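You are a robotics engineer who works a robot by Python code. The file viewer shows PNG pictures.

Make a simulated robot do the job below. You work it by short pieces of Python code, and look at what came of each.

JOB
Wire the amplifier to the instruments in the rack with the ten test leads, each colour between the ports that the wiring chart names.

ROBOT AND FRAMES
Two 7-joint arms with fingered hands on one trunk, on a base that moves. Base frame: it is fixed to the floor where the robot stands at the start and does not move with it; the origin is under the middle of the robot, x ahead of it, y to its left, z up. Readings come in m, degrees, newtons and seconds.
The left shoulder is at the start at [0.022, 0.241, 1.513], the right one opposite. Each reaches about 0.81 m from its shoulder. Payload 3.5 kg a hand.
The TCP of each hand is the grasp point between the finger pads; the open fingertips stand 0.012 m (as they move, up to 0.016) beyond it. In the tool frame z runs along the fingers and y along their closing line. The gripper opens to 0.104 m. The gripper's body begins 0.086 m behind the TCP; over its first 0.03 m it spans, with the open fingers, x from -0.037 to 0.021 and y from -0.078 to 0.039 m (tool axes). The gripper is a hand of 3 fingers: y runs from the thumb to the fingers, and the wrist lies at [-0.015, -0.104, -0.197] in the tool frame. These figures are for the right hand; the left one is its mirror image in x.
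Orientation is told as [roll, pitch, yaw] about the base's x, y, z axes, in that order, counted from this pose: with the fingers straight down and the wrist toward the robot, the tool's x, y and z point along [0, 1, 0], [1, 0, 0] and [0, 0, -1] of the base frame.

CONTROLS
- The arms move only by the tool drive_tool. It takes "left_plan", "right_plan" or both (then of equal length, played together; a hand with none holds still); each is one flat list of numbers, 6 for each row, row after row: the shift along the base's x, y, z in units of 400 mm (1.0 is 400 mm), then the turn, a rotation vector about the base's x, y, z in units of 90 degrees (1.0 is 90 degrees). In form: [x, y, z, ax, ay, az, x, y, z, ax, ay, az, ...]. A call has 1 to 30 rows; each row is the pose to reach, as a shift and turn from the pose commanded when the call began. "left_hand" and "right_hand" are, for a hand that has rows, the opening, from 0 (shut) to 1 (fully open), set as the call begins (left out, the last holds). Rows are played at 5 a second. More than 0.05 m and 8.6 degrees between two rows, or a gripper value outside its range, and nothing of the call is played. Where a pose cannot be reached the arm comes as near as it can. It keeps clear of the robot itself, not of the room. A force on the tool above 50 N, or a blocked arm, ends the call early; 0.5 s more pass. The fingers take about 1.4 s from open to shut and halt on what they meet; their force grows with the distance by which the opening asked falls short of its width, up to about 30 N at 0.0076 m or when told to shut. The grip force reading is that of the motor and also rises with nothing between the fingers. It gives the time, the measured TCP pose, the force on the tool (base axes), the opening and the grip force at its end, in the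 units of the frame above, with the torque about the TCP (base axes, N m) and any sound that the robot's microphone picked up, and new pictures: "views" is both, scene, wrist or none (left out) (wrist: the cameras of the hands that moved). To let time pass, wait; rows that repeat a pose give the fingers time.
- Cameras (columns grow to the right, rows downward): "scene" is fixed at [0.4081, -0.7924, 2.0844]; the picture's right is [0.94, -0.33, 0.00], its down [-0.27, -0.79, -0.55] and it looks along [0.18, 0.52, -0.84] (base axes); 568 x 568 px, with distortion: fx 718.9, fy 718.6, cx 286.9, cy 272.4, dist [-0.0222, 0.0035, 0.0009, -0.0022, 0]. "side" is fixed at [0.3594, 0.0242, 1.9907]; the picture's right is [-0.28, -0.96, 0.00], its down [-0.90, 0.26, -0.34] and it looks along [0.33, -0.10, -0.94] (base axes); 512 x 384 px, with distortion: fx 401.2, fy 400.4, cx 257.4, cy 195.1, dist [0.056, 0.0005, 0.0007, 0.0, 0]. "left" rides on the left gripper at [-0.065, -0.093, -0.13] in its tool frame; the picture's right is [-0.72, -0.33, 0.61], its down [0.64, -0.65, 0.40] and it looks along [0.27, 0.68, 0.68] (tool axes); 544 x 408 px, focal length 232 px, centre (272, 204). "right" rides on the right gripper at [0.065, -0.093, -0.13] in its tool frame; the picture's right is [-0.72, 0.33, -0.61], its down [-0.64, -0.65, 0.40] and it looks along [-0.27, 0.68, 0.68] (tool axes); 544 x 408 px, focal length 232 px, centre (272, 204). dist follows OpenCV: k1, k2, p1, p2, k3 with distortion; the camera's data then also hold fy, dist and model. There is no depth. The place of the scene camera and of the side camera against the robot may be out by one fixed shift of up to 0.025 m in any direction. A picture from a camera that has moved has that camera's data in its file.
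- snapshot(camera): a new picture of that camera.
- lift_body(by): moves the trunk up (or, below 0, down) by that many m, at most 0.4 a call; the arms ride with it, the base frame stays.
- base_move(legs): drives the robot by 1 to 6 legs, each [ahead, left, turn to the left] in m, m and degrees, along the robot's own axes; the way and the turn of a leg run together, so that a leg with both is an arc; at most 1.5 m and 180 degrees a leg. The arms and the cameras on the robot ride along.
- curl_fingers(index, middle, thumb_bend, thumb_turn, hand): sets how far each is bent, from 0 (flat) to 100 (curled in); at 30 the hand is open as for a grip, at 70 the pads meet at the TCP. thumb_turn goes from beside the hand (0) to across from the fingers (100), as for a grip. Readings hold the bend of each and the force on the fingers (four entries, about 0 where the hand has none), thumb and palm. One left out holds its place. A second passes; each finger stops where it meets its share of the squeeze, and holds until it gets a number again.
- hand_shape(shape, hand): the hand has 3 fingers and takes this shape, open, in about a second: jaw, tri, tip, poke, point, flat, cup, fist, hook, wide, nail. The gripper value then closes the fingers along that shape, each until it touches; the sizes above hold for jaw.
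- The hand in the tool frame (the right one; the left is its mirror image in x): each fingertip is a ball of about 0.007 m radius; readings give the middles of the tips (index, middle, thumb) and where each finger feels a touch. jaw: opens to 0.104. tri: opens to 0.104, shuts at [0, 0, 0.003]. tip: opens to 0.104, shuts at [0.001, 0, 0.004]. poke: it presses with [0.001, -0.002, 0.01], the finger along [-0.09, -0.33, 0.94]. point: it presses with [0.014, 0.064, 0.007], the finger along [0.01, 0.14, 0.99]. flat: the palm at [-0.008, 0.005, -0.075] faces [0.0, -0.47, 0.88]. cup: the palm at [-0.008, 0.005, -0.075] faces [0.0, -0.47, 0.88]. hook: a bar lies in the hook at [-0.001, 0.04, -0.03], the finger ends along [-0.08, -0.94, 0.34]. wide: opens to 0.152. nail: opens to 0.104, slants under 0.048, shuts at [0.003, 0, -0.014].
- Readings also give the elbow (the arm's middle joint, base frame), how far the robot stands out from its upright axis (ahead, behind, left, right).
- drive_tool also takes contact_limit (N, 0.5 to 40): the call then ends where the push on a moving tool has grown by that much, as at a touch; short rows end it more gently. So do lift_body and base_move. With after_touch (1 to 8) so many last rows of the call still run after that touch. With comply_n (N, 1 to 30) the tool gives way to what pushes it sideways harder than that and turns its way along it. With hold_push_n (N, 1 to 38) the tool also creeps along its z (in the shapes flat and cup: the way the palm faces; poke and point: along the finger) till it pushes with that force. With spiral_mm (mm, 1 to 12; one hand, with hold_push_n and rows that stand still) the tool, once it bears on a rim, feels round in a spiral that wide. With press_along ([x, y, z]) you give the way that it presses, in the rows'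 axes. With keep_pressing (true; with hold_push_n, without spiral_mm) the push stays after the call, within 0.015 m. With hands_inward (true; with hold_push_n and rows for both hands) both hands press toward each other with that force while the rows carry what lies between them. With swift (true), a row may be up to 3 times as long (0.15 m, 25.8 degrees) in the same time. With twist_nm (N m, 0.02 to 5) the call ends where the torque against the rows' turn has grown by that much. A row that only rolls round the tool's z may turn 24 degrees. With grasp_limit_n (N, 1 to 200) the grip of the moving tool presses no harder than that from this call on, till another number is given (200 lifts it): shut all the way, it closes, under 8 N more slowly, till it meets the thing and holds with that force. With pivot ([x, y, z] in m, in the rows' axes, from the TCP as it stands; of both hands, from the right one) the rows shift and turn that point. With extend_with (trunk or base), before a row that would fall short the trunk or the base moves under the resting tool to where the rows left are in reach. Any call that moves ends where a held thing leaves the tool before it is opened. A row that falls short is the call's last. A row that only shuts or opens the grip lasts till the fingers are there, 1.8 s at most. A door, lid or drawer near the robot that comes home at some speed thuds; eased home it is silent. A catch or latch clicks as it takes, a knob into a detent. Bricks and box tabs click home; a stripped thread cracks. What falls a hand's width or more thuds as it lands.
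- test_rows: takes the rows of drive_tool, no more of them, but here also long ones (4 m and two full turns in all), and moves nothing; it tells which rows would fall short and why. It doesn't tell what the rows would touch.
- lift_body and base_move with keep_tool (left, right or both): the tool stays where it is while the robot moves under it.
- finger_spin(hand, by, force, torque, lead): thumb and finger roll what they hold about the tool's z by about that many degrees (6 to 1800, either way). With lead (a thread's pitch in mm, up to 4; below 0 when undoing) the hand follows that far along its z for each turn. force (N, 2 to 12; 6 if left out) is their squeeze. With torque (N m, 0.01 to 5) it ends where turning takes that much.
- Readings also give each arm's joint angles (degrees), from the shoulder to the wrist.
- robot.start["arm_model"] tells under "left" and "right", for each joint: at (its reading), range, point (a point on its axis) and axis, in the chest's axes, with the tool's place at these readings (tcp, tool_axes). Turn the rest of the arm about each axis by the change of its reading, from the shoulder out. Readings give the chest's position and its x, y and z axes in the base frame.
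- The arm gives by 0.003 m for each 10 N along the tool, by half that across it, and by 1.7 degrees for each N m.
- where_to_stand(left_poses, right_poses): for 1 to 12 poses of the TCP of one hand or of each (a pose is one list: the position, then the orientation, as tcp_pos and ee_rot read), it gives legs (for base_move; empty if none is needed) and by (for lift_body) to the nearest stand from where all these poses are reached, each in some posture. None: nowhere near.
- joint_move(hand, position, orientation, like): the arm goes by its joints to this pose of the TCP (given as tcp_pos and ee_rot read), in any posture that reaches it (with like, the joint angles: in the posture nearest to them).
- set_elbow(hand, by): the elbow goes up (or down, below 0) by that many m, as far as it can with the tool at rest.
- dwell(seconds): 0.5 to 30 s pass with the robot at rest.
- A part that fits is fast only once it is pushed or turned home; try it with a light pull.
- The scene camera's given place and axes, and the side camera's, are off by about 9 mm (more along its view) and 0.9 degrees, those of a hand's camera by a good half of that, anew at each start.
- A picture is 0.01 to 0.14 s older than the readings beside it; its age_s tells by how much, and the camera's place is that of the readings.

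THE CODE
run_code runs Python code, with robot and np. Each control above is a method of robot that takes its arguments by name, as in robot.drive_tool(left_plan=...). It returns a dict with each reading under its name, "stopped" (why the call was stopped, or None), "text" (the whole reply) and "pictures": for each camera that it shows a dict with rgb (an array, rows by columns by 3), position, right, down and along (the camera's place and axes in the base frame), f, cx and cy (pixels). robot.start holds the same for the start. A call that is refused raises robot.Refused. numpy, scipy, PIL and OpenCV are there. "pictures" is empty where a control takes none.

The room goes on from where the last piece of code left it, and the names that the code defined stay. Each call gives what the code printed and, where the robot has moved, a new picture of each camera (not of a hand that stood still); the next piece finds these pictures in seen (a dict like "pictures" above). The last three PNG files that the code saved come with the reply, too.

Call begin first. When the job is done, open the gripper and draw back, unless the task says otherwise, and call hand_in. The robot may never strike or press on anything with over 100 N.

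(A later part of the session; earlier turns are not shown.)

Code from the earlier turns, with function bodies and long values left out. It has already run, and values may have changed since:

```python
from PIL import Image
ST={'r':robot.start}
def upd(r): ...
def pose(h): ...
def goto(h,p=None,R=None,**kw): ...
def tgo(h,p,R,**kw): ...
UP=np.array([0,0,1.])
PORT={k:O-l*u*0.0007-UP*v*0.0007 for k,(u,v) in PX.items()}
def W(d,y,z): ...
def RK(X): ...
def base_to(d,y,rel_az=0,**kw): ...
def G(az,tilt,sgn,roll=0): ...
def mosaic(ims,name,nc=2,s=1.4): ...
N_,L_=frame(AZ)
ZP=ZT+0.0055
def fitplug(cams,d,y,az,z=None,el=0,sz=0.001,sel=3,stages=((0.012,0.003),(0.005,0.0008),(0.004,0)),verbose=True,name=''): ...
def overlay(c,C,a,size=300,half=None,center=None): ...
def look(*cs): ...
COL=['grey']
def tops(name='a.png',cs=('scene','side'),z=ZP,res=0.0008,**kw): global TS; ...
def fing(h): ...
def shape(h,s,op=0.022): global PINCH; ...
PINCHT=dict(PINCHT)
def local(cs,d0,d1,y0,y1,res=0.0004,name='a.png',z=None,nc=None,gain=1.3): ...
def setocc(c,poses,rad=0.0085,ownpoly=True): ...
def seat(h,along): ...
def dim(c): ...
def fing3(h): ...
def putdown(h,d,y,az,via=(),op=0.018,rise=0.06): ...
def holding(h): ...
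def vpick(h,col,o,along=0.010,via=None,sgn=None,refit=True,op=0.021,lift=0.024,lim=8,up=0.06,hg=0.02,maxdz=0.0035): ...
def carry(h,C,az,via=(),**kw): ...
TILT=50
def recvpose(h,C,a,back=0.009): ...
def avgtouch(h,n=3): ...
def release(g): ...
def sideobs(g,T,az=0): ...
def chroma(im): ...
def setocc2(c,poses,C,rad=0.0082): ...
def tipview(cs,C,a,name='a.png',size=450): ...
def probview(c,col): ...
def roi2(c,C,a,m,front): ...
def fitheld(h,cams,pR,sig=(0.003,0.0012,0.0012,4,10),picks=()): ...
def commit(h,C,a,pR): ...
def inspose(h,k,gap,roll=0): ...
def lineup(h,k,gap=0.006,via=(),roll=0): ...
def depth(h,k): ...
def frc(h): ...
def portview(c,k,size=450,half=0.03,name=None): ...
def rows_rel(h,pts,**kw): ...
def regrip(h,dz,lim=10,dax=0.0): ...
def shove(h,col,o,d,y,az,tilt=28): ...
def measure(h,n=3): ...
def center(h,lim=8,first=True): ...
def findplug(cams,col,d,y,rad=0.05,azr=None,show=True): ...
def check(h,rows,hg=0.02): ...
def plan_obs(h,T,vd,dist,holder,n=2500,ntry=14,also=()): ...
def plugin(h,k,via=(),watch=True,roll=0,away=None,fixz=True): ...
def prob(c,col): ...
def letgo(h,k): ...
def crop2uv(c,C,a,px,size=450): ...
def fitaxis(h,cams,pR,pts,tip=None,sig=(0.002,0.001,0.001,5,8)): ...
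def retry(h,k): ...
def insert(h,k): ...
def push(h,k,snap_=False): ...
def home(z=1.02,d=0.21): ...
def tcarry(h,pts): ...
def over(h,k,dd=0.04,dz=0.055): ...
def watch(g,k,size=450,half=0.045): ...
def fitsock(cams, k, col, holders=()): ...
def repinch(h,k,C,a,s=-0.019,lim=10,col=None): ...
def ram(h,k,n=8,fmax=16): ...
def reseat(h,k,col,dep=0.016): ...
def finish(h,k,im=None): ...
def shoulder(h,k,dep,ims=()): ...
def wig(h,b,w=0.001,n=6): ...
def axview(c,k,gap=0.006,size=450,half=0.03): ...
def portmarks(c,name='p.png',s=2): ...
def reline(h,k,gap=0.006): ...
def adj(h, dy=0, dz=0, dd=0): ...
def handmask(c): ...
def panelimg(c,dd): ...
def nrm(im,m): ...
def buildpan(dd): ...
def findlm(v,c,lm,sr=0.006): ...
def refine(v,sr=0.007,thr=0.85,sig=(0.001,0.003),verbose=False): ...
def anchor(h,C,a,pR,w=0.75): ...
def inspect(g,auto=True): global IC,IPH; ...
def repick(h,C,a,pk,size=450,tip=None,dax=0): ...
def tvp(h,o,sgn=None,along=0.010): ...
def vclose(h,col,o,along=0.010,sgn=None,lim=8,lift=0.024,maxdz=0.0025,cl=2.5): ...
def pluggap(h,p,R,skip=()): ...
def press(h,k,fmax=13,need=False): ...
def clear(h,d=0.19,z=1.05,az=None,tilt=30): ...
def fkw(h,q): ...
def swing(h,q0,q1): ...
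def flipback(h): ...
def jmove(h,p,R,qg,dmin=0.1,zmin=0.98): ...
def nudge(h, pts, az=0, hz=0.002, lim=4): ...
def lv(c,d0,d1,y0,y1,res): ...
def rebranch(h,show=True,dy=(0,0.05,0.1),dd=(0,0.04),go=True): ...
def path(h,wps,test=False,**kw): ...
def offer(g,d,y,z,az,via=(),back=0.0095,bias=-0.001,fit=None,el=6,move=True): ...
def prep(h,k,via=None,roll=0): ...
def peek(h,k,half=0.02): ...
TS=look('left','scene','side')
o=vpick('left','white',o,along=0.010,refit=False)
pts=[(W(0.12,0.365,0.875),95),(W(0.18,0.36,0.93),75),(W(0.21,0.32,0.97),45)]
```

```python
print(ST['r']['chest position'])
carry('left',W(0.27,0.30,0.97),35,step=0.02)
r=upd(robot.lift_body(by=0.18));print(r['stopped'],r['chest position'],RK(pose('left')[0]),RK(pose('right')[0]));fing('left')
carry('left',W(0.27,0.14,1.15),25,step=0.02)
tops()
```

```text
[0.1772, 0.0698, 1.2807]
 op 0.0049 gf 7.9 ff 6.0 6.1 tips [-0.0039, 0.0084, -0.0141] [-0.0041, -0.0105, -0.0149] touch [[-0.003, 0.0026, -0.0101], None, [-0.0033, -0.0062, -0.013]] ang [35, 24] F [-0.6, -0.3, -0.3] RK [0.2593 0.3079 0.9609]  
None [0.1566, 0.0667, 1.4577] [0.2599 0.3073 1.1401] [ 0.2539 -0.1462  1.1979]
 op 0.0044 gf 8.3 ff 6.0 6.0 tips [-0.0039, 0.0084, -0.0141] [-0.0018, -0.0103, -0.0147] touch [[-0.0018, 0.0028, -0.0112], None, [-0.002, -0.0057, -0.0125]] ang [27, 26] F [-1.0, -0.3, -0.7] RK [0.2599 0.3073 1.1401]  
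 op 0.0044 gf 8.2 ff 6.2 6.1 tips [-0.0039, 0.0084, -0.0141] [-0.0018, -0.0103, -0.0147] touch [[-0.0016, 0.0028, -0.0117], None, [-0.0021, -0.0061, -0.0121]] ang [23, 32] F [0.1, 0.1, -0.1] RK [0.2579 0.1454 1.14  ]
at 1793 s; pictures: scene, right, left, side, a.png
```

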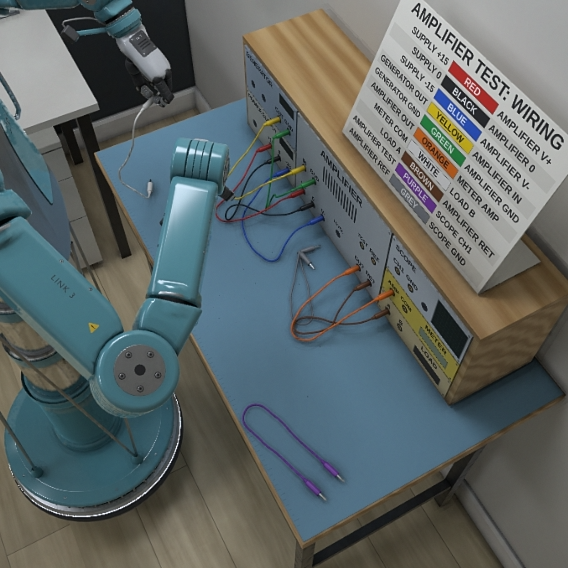

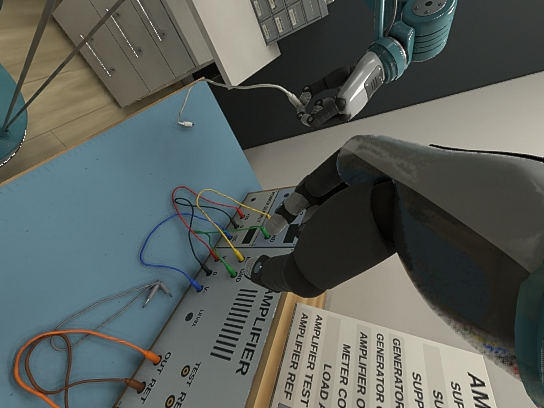

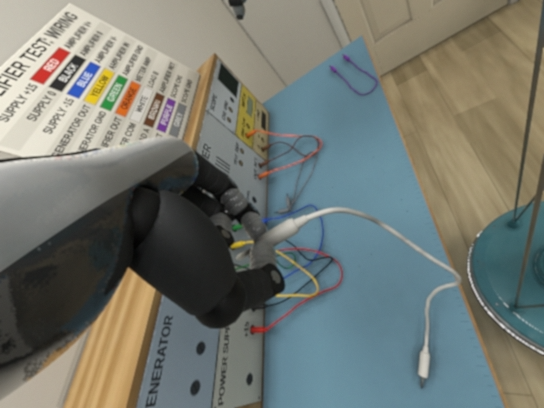

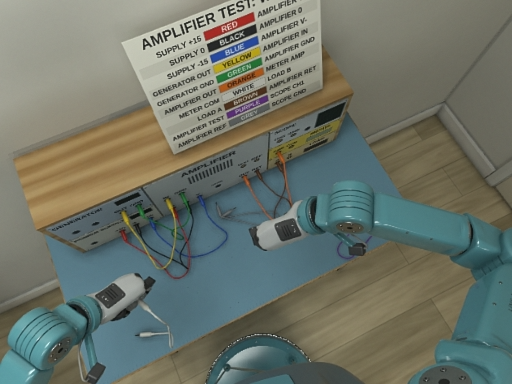

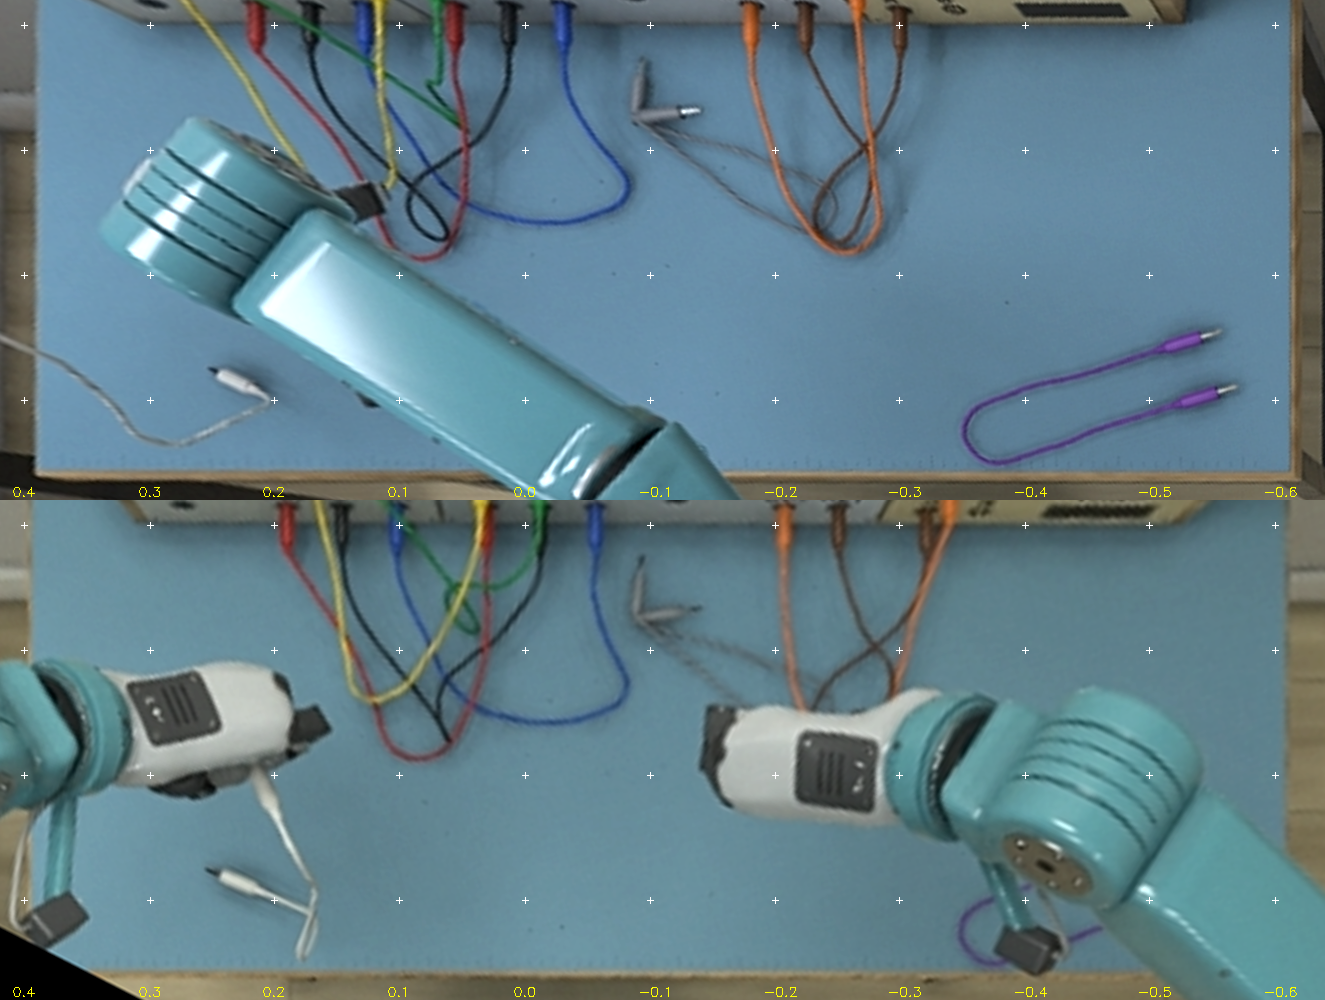

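```python
carry('left',W(0.225,0.10,1.15),25,step=0.02)
base_to(0.62,-0.33);fing('left')
tgo('right',W(0.22,-0.62,1.2),G(10,40,1))
pts=[(W(0.2,-0.34,1.15),25),(W(0.17,-0.44,1.14),25)]
print(tcarry('left',pts)[:200]);carry('left',*pts[-1],via=pts[:-1],step=0.02)
tops()
```

```text
op 0.0049 gf 8.0 ff 6.4 6.2 tips [-0.0039, 0.0084, -0.0141] [-0.0031, -0.0113, -0.0157] touch [[-0.0012, 0.002, -0.0115], None, [-0.0021, -0.0058, -0.012]] ang [22, 34] F [-0.5, -0.4, 0.4] RK [0.2123 0.1026 1.1405]  
base [ 0.6249 -0.3284  0.    ] -0.10982452317452207 None
 op 0.0049 gf 7.9 ff 6.5 6.2 tips [-0.0039, 0.0084, -0.0141] [-0.0031, -0.0113, -0.0157] touch [[-0.0018, 0.0026, -0.0099], None, [-0.0025, -0.0061, -0.0124]] ang [36, 32] F [0.8, -0.6, -1.4] RK [ 0.2028 -0.2652  1.1417]  
every row is in reach
left fingertips at the last pose, as now bent (base frame): [[0.703, -0.325, 1.145], [0.707, -0.309, 1.189], [0.692, -0.308, 1.146]]
 op 0.0049 gf 8.5 ff 6.3 6.3 tips [-0.0039, 0.0084, -0.0141] [-0.0031, -0.0113, -0.0157] touch [[-0.0005, 0.0027, -0.0108], None, [-0.0018, -0.0066, -0.0119]] ang [30, 39] F [-0.2, 0.9, -0.4] RK [ 0.1576 -0.4363  1.1316]
at 1803 s; pictures: scene, right, left, side, a.png
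```

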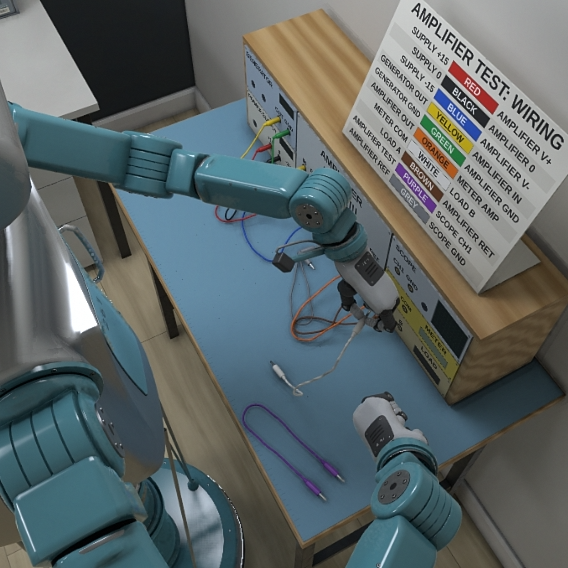

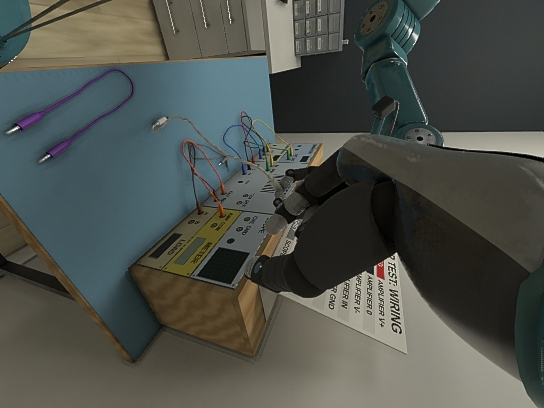

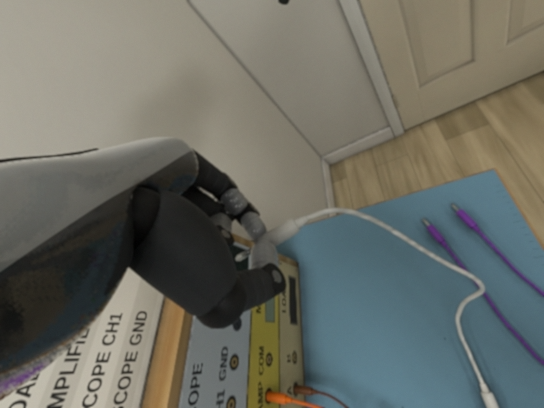

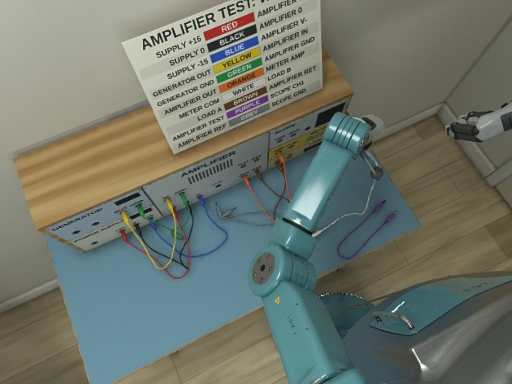

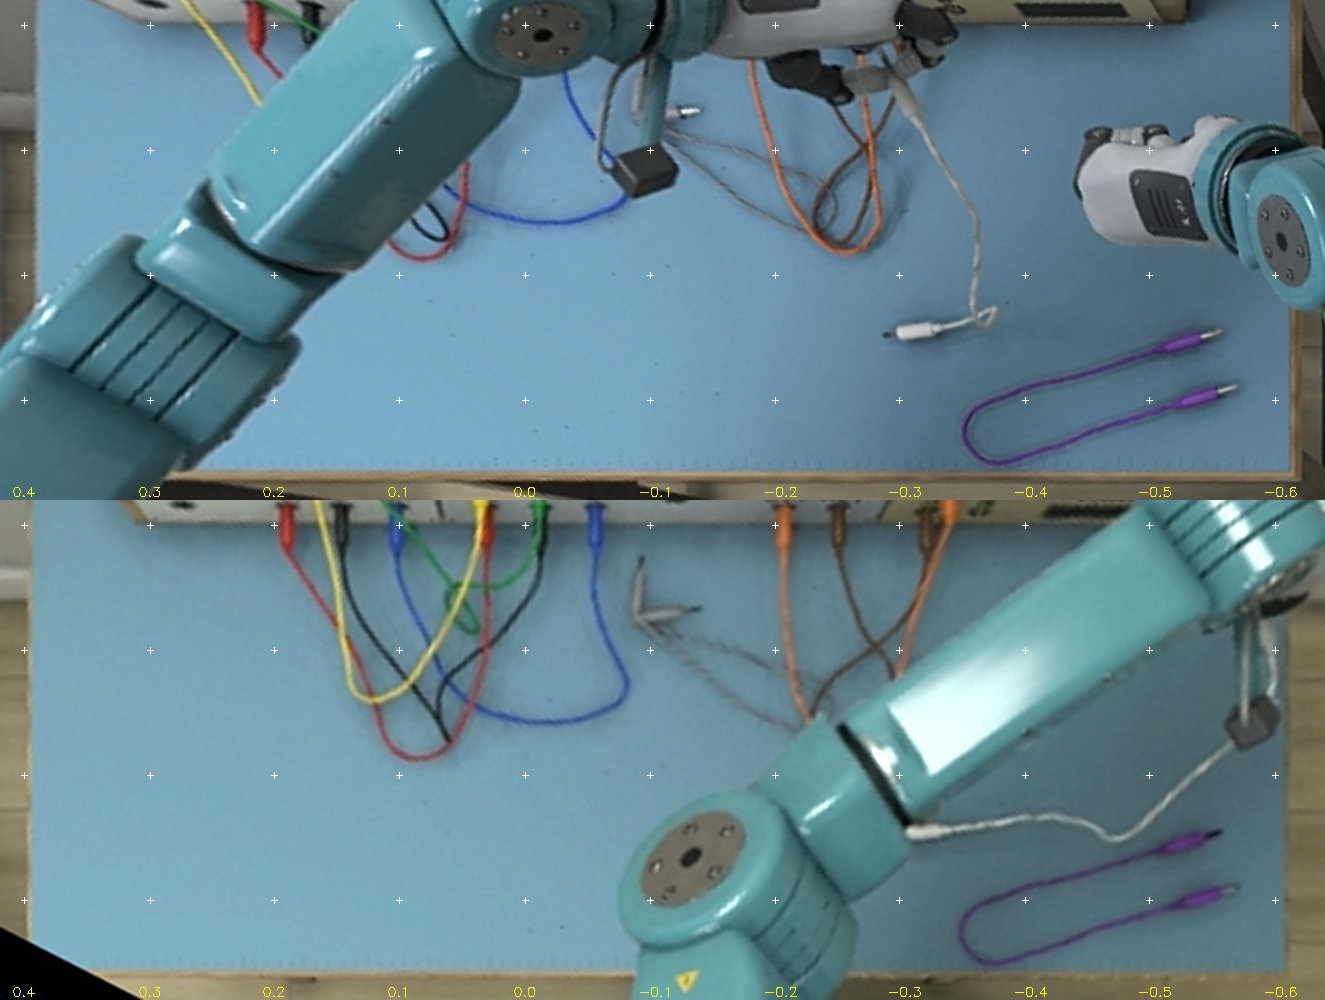

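```python
r=upd(robot.lift_body(by=-0.177));print(r['stopped'],r['chest position'],RK(pose('left')[0]),RK(pose('right')[0]));fing('left')
tgo('right',W(0.24,-0.58,1.03),G(15,45,1))
offer('left',0.14,-0.39,0.925,22,el=10)
C,a=inspect('left',auto=False)
```

```text
None [0.251, -0.2892, 1.2824] [ 0.1577 -0.4364  0.9556] [ 0.2208 -0.6188  1.0233]
 op 0.0049 gf 7.8 ff 6.4 6.3 tips [-0.0039, 0.0084, -0.0141] [-0.0031, -0.0113, -0.0157] touch [[-0.0011, 0.0033, -0.011], None, [-0.002, -0.0064, -0.012]] ang [31, 37] F [-0.5, 0.3, -0.4] RK [ 0.1577 -0.4364  0.9556]  
 op 0.0054 gf 7.5 ff 6.4 6.3 tips [-0.0039, 0.0084, -0.0141] [-0.0031, -0.0113, -0.0157] touch [[-0.0005, 0.0034, -0.0111], None, [-0.0016, -0.0056, -0.0121]] ang [31, 32] F [0.1, -0.4, -0.3] RK [ 0.1298 -0.386   0.9145]  
 off -1.6 8.1; off -0.6 6.3;
 op 0.0086 gf 8.1 ff 6.2 6.1 tips [0.0009, 0.01, 0.0037] [-0.0004, -0.0111, 0.0033] touch [[0.0019, 0.0052, 0.003], None, [0.0014, -0.0048, 0.004]] ang [-8, 6] F [-0.5, -0.8, -0.1] RK [ 0.1518 -0.3946  0.9215]  
 op 0.0086 gf 8.3 ff 6.3 6.0 tips [0.0009, 0.01, 0.0037] [-0.0004, -0.0111, 0.0033] touch [[0.0008, 0.0049, 0.0028], None, [0.0005, -0.005, 0.0047]] ang [-10, 13] F [-0.4, 0.0, -0.2] RK [ 0.1518 -0.3946  0.9215]  
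 off -0.7 6.2;landmarks 2 6 9
at 1829 s; pictures: scene, right, left, side, o.png, a.png
```

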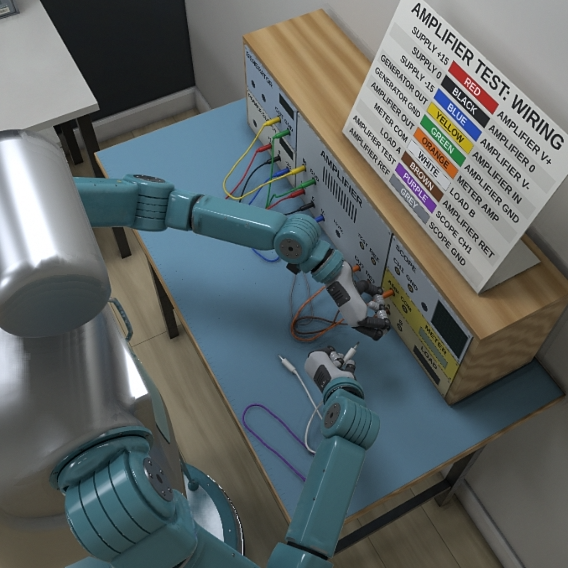

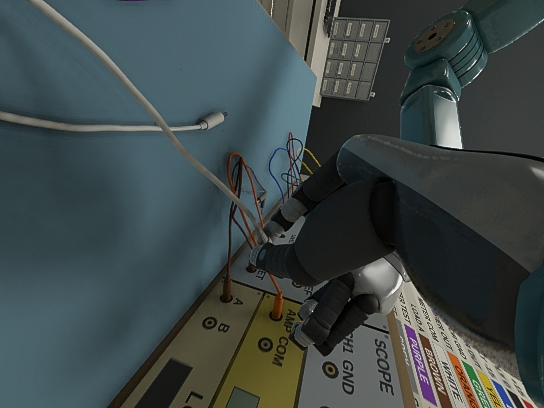

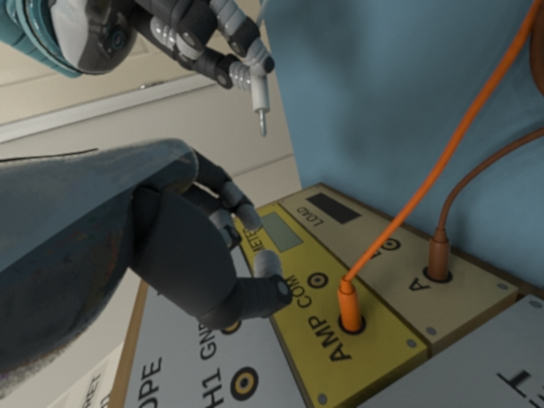

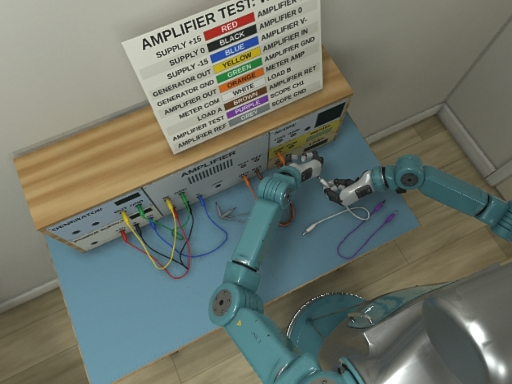

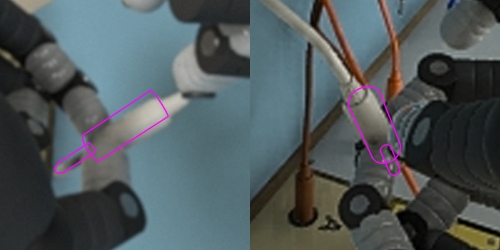

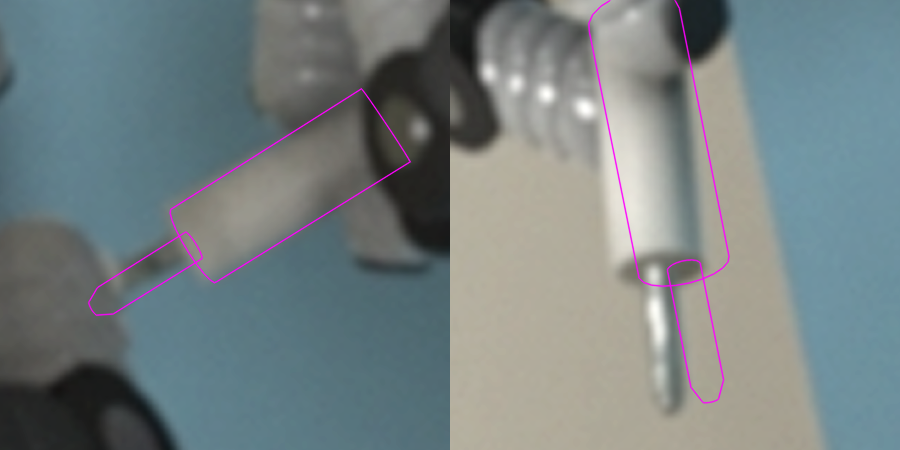

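```python
C,a=repick('right',C,a,[(310,163),(186,240),(130,274),(646,110),(659,268),(669,400)],dax=0.0007)
Image.open('a.png').save('p.png')
prep('right','LB')
```

```text
axis fit [-0.  -1.1 -0.1  3.7  7.7] tip [ 0.1147 -0.3771  0.9303] az 26.1 el 17.8
anchor shift mm [1.  0.1]
plug gaps [('MA', -0.002), ('LA', 0.011), ('RET', 0.059)]
corr [-0.0006 -0.0003 -0.0008]
 op 0.0085 gf 7.8 ff 6.1 6.2 tips [0.0009, 0.01, 0.0037] [-0.0004, -0.0111, 0.0033] touch [[0.0002, 0.0058, 0.0028], None, [0.0014, -0.005, 0.0044]] ang [-12, 10] F [-0.9, 0.3, -0.1] RK [ 0.0484 -0.3545  0.8583]  
tip - port [ 0.0065  0.0001 -0.0009]
landmarks [2, 6, 15]
at 1834 s; pictures: scene, right, left, side, p.png, a.png
```

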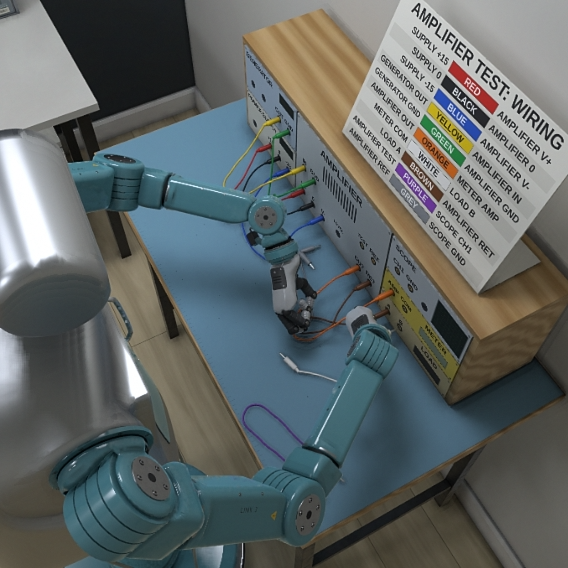

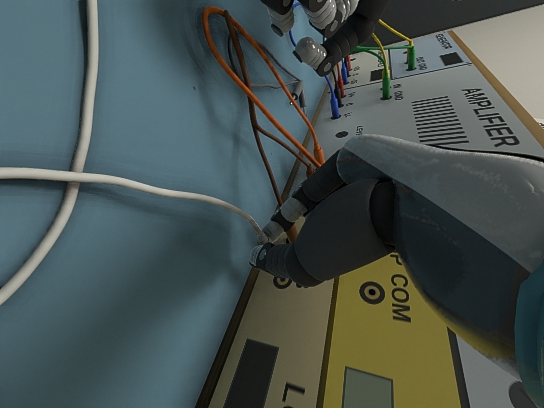

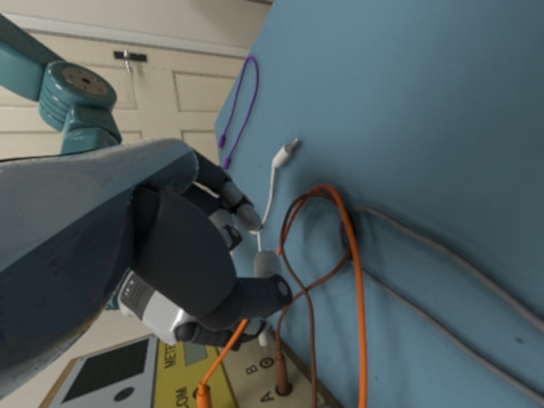

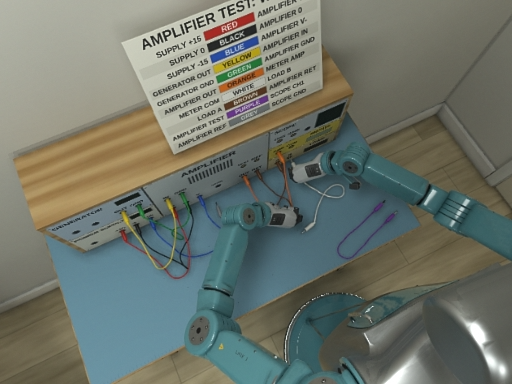

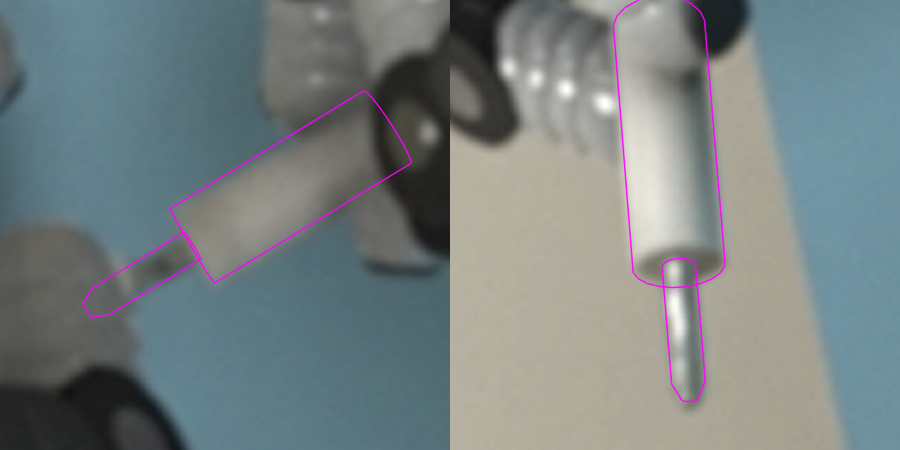

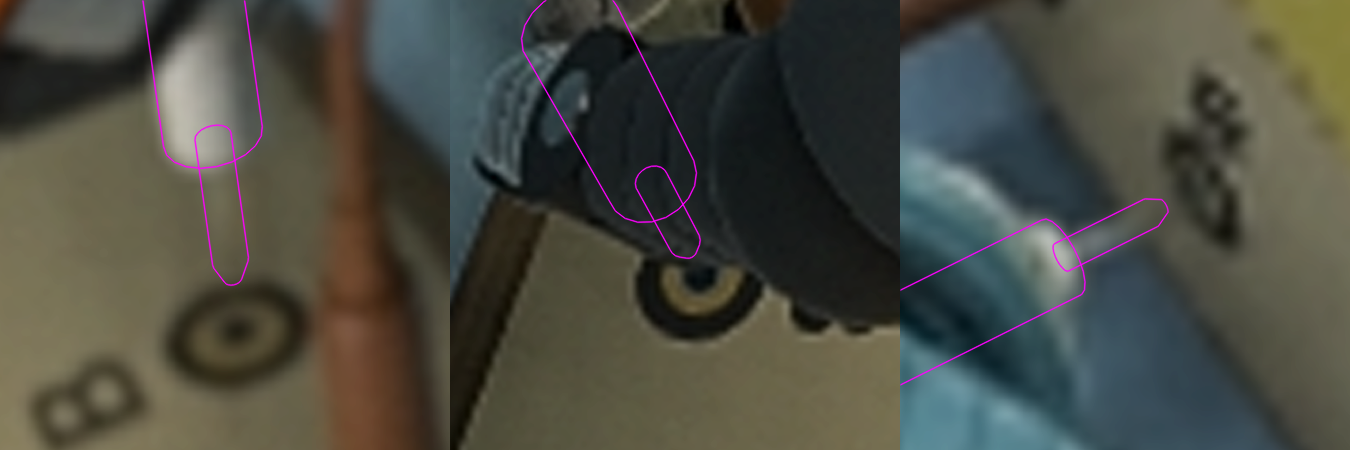

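```python
R=G(0,TILT,1);print(pluggap('right',PORT['LB']-N_*0.033-R@PINCHT['right'],R))
adj('right',dz=0.0003)
finish('right','LB')
```

```text
[('LA', 0.01), ('MA', 0.015), ('RET', 0.06)]
first touch [-0.005   0.001  -0.0006] [0.3 0.6 0.6] 
nudge [-0.0093  0.0002 -0.0006] [ 3.   0.2 -0.2] [0, -1] 
 op 0.0001 gf 5.1 ff 0.0 3.1 tips [0.0021, 0.004, 0.004] [-0.0002, -0.0048, 0.0042] touch [None, None, [-0.0024, -0.0031, 0.0057]] ang None F [-0.8, -0.01, 0.07] RK [ 0.0457 -0.3554  0.858 ]  
  press [-0.0096 -0.0006  0.0012] [ 2.3 -0.6  1.6] 0.0 7.5 
  press [-0.0123 -0.0005  0.001 ] [5.4 0.8 2.8] 0.0 9.0 
  press [-0.0127  0.0014  0.0003] [13.1 -2.1  3.7] 0.1 15.5 
  press [-0.0165 -0.0011  0.0015] [10.2  0.1  1.2] 0.0 12.6 snap
  press [-0.0176  0.0011 -0.0003] [15.5  0.4  1.8] 0.0 17.3 
SNAP
at 1867 s; pictures: scene, right, side, b.png
```

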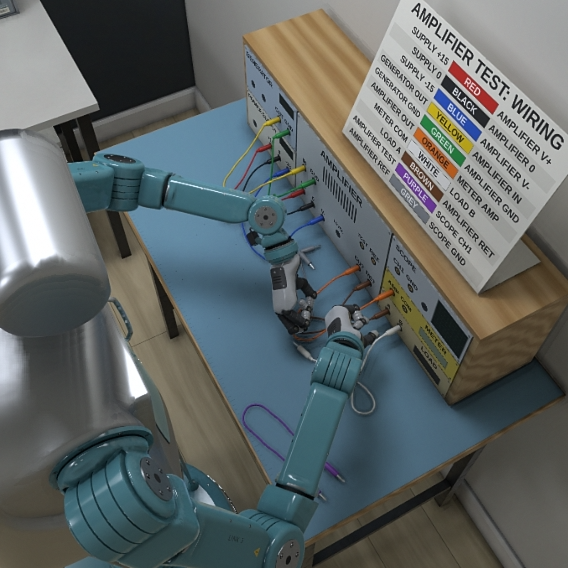

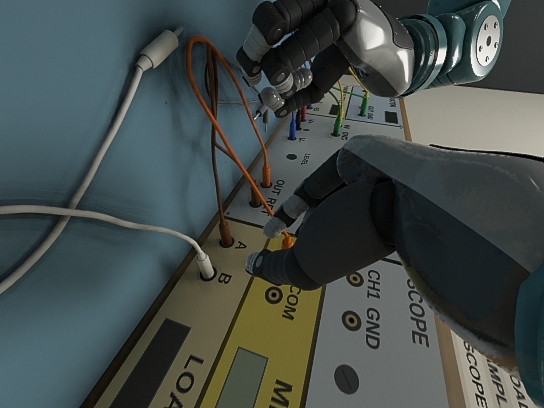

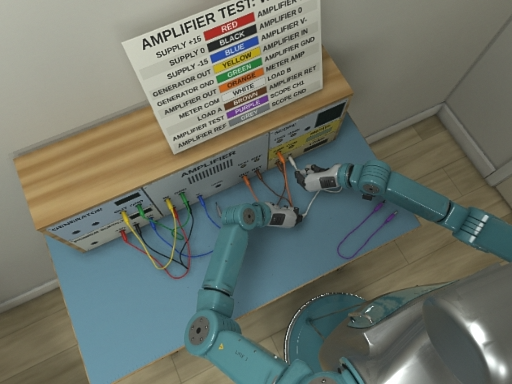

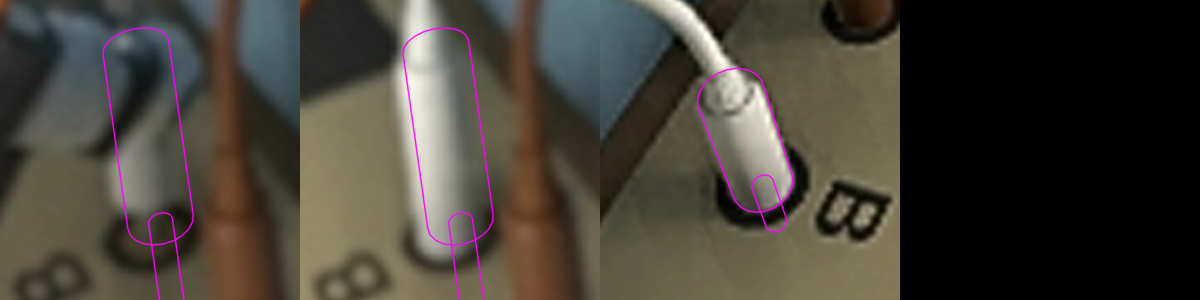

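```python
clear('right',z=1.02)
p,R=pose('left');goto('left',p+UP*0.08,R)
tgo('right',W(0.2,-0.58,1.02),G(10,40,1))
tgo('left',W(0.17,-0.24,0.96),G(70,0,-1))
TS=look('left','scene','side')
o=findplug(TS[:1],'white',0.19,-0.29,rad=0.04)
local(TS,0.05,0.33,-0.18,-0.52,res=0.0007)
```

```text
white 0.61 d 0.1753 y -0.2830 z 0.8258 az -77.7 el -1.1 [('left', 0.19)]
at 1878 s; pictures: scene, right, left, side, f.png, a.png
```

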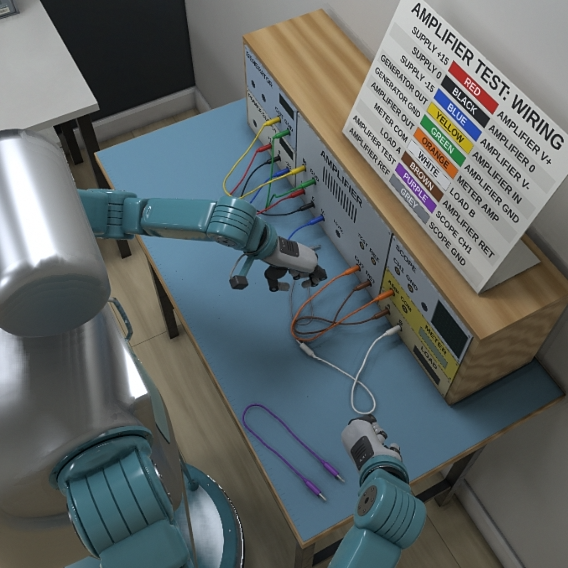

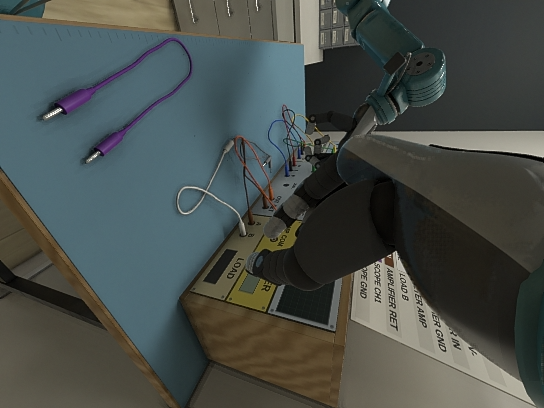

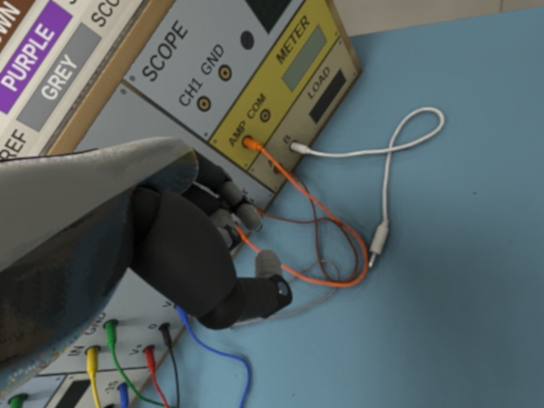

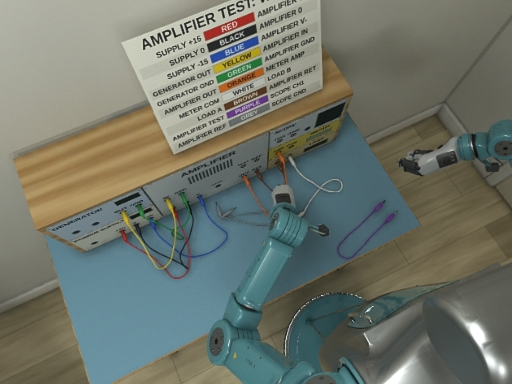

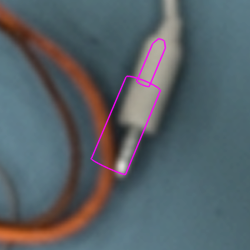

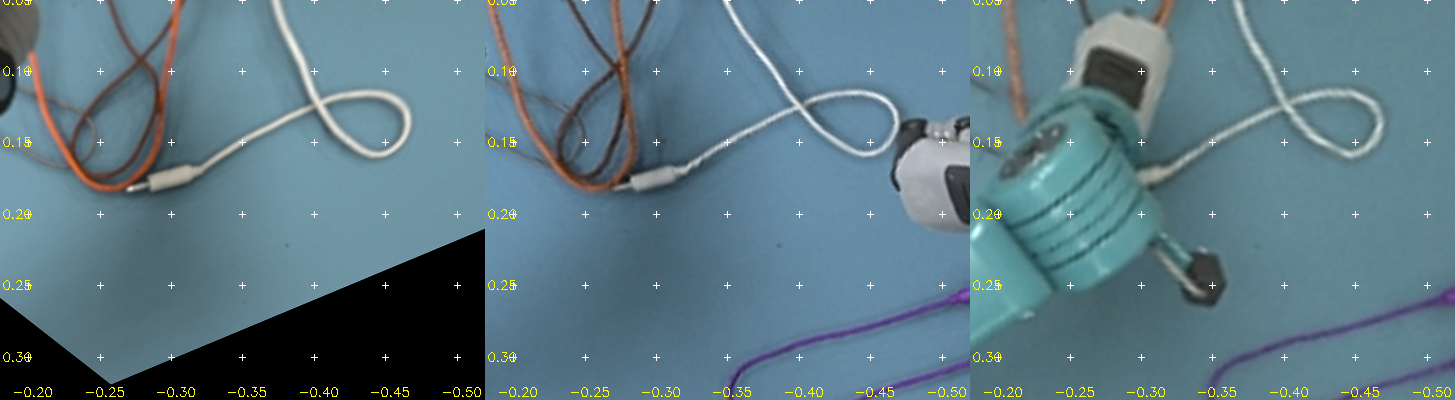

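```python
nudge('left',[(0.157,-0.304),(0.215,-0.312)],az=20)
tgo('left',W(0.2,-0.25,0.96),G(70,0,-1));shape('left','nail')
TS=look('left','scene','side')
o=findplug(TS[:1],'white',0.225,-0.305,rad=0.035,azr=(50,170))
local(TS,0.05,0.33,-0.18,-0.52,res=0.0007)
```

```text
[ 0.1559 -0.303   0.8326] None
[ 0.2149 -0.3115  0.8322] None
white 0.75 d 0.2262 y -0.3038 z 0.8266 az 87.8 el 0.7 [('left', 0.83)]
at 1894 s; pictures: scene, left, side, f.png, a.png
```

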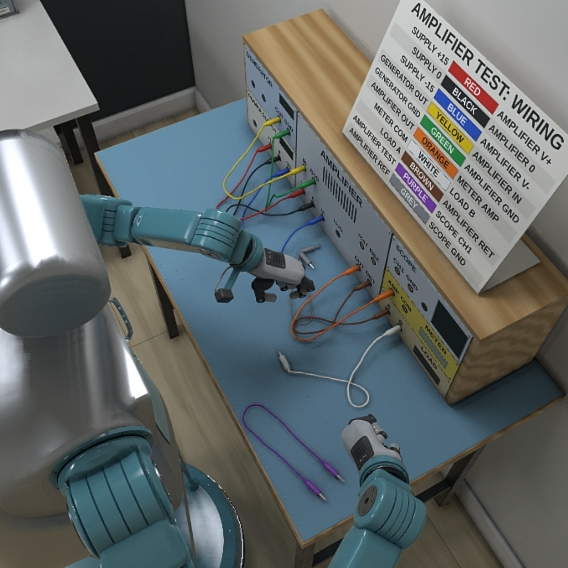

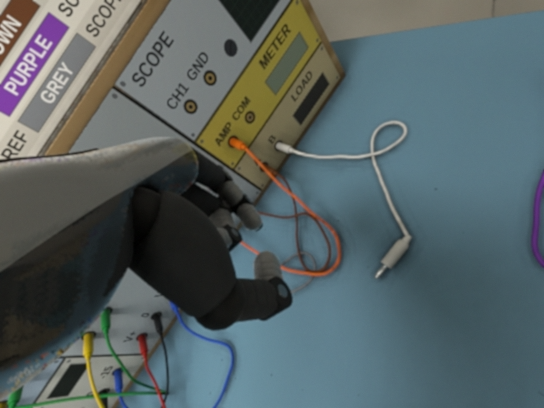

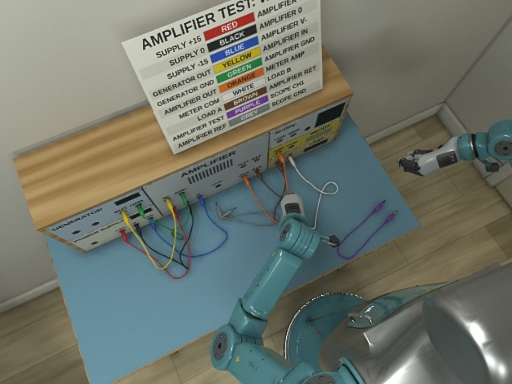

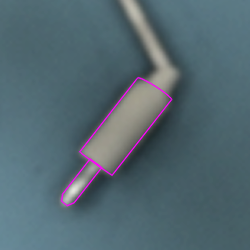

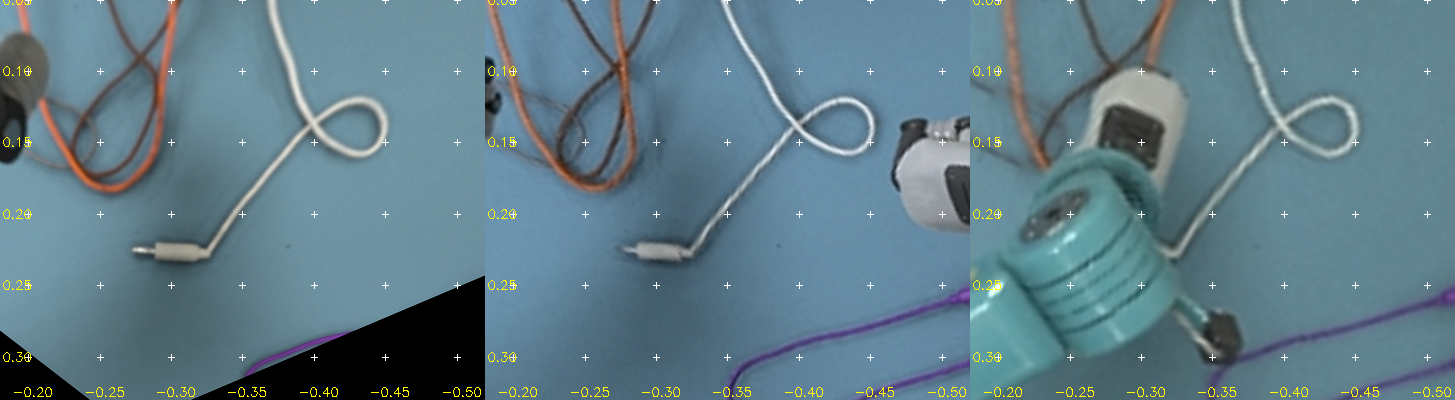

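```python
o=vpick('left','white',o,along=0.010,refit=False)
carry('left',W(0.19,-0.36,0.96),25,via=[(W(0.22,-0.32,0.93),65)],step=0.02)
tgo('right',W(0.25,-0.56,1.04),G(15,45,1))
offer('left',0.16,-0.38,0.95,22,el=8)
C,a=inspect('left',auto=False)
```

```text
touch dz 0.0013 [[-0.0058, 0.0144, -0.0065], None, None] True
 op 0.0059 gf 8.0 ff 6.7 6.7 tips [-0.0038, 0.0087, -0.0142] [-0.0024, -0.0116, -0.0147] touch [[-0.0033, 0.0037, -0.0143], None, [-0.003, -0.0061, -0.0146]] ang [-1, 1] F [-0.4, -0.2, 0.1] RK [ 0.224  -0.2914  0.8355]  
 op 0.0059 gf 7.9 ff 6.6 6.6 tips [-0.0038, 0.0087, -0.0142] [-0.0024, -0.0116, -0.0147] touch [[-0.0047, 0.0036, -0.0133], None, [-0.0027, -0.0055, -0.0148]] ang [10, -1] F [0.1, -0.4, 0.5] RK [ 0.1785 -0.355   0.9493]  
 op 0.0059 gf 7.7 ff 6.5 6.7 tips [-0.0038, 0.0087, -0.0142] [-0.0024, -0.0116, -0.0147] touch [[-0.0046, 0.0038, -0.0134], None, [-0.0033, -0.0054, -0.0157]] ang [9, -9] F [0.9, 0.1, 0.5] RK [ 0.1461 -0.3768  0.9412]  
 off -0.7 8.2;
 op 0.0056 gf 7.8 ff 7.7 7.5 tips [0.0002, 0.0104, 0.0037] [-0.0001, -0.0098, 0.0029] touch [[0.0013, 0.0057, 0.004], None, [-0.0005, -0.0036, 0.0038]] ang [4, 8] F [-0.2, -1.2, -0.9] RK [ 0.1702 -0.3841  0.9534]  
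 op 0.0056 gf 8.3 ff 7.6 7.6 tips [0.0002, 0.0104, 0.0037] [-0.0001, -0.0098, 0.0029] touch [[0.0014, 0.0055, 0.0046], None, [-0.001, -0.0039, 0.0027]] ang [10, -2] F [0.2, 0.5, -0.9] RK [ 0.1702 -0.384   0.9534]  
 off -0.4 8.1;landmarks 2 8 9
at 1919 s; pictures: scene, right, left, side, o.png, a.png
```

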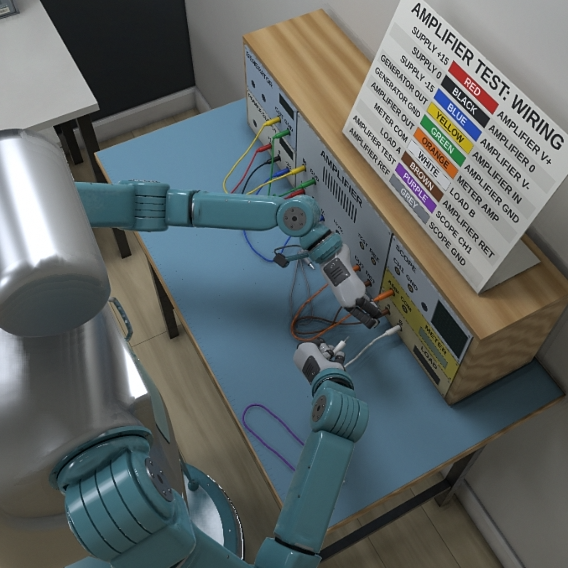

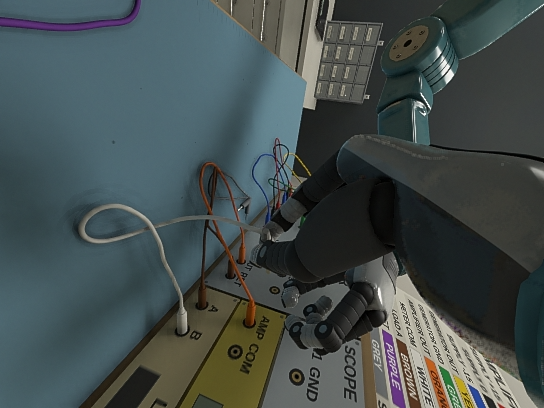

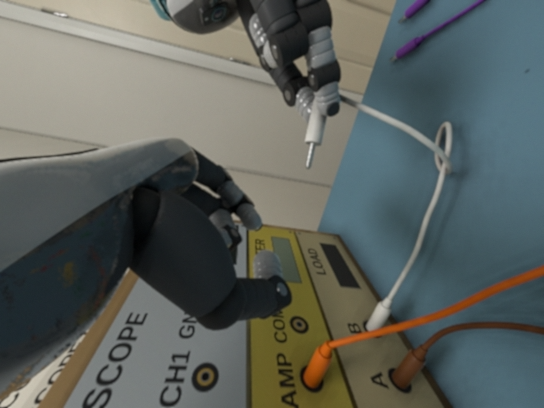

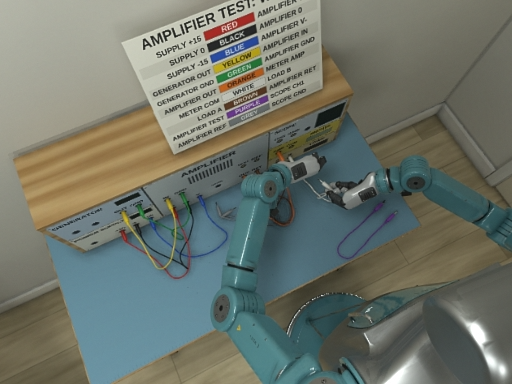

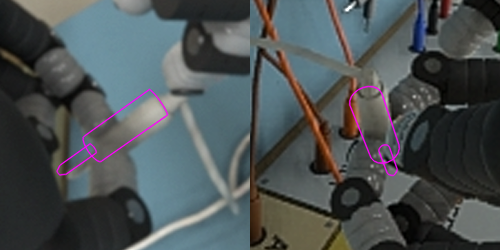

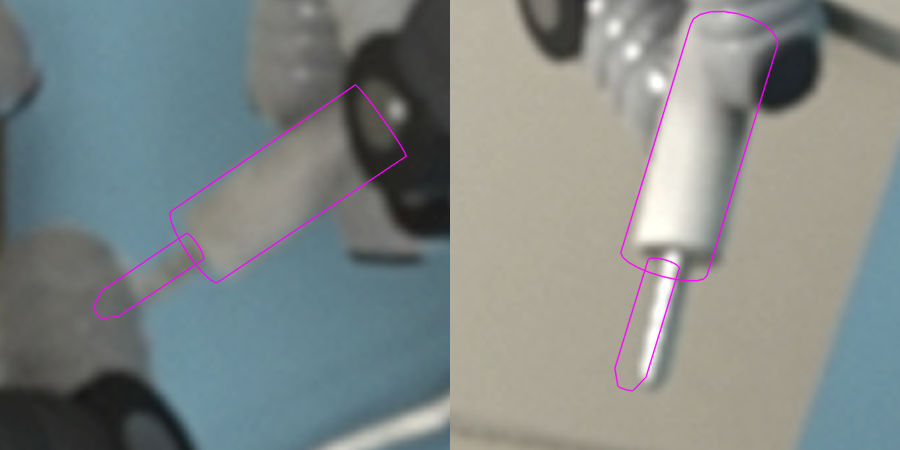

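```python
C,a=repick('right',C,a,[(310,163),(204,244),(150,285),(702,130),(676,250),(653,370)],dax=-0.0012)
Image.open('a.png').save('p.png')
prep('right','MC',via=over('right','MC',0.05,0.02))
```

```text
axis fit [-0.  -0.2  0.8  0.3 -5.5] tip [ 0.1306 -0.3677  0.9533] az 22.5 el 2.5
anchor shift mm [ 0.2 -0.8]
plug gaps [('MA', 0.011), ('LB', 0.056), ('LA', 0.063)]
corr [-0.001  -0.001   0.0018]
 op 0.0054 gf 7.9 ff 7.8 7.7 tips [0.0015, 0.0112, 0.0043] [-0.0004, -0.0085, 0.0041] touch [[0.0013, 0.0063, 0.0038], None, [0.0, -0.0041, 0.0031]] ang [-6, -13] F [0.6, -0.6, -0.7] RK [ 0.0471 -0.3557  0.9279]  
tip - port [ 0.0059  0.0005 -0.0002]
landmarks [7, 9, 13]
at 1923 s; pictures: scene, right, left, side, p.png, a.png
```

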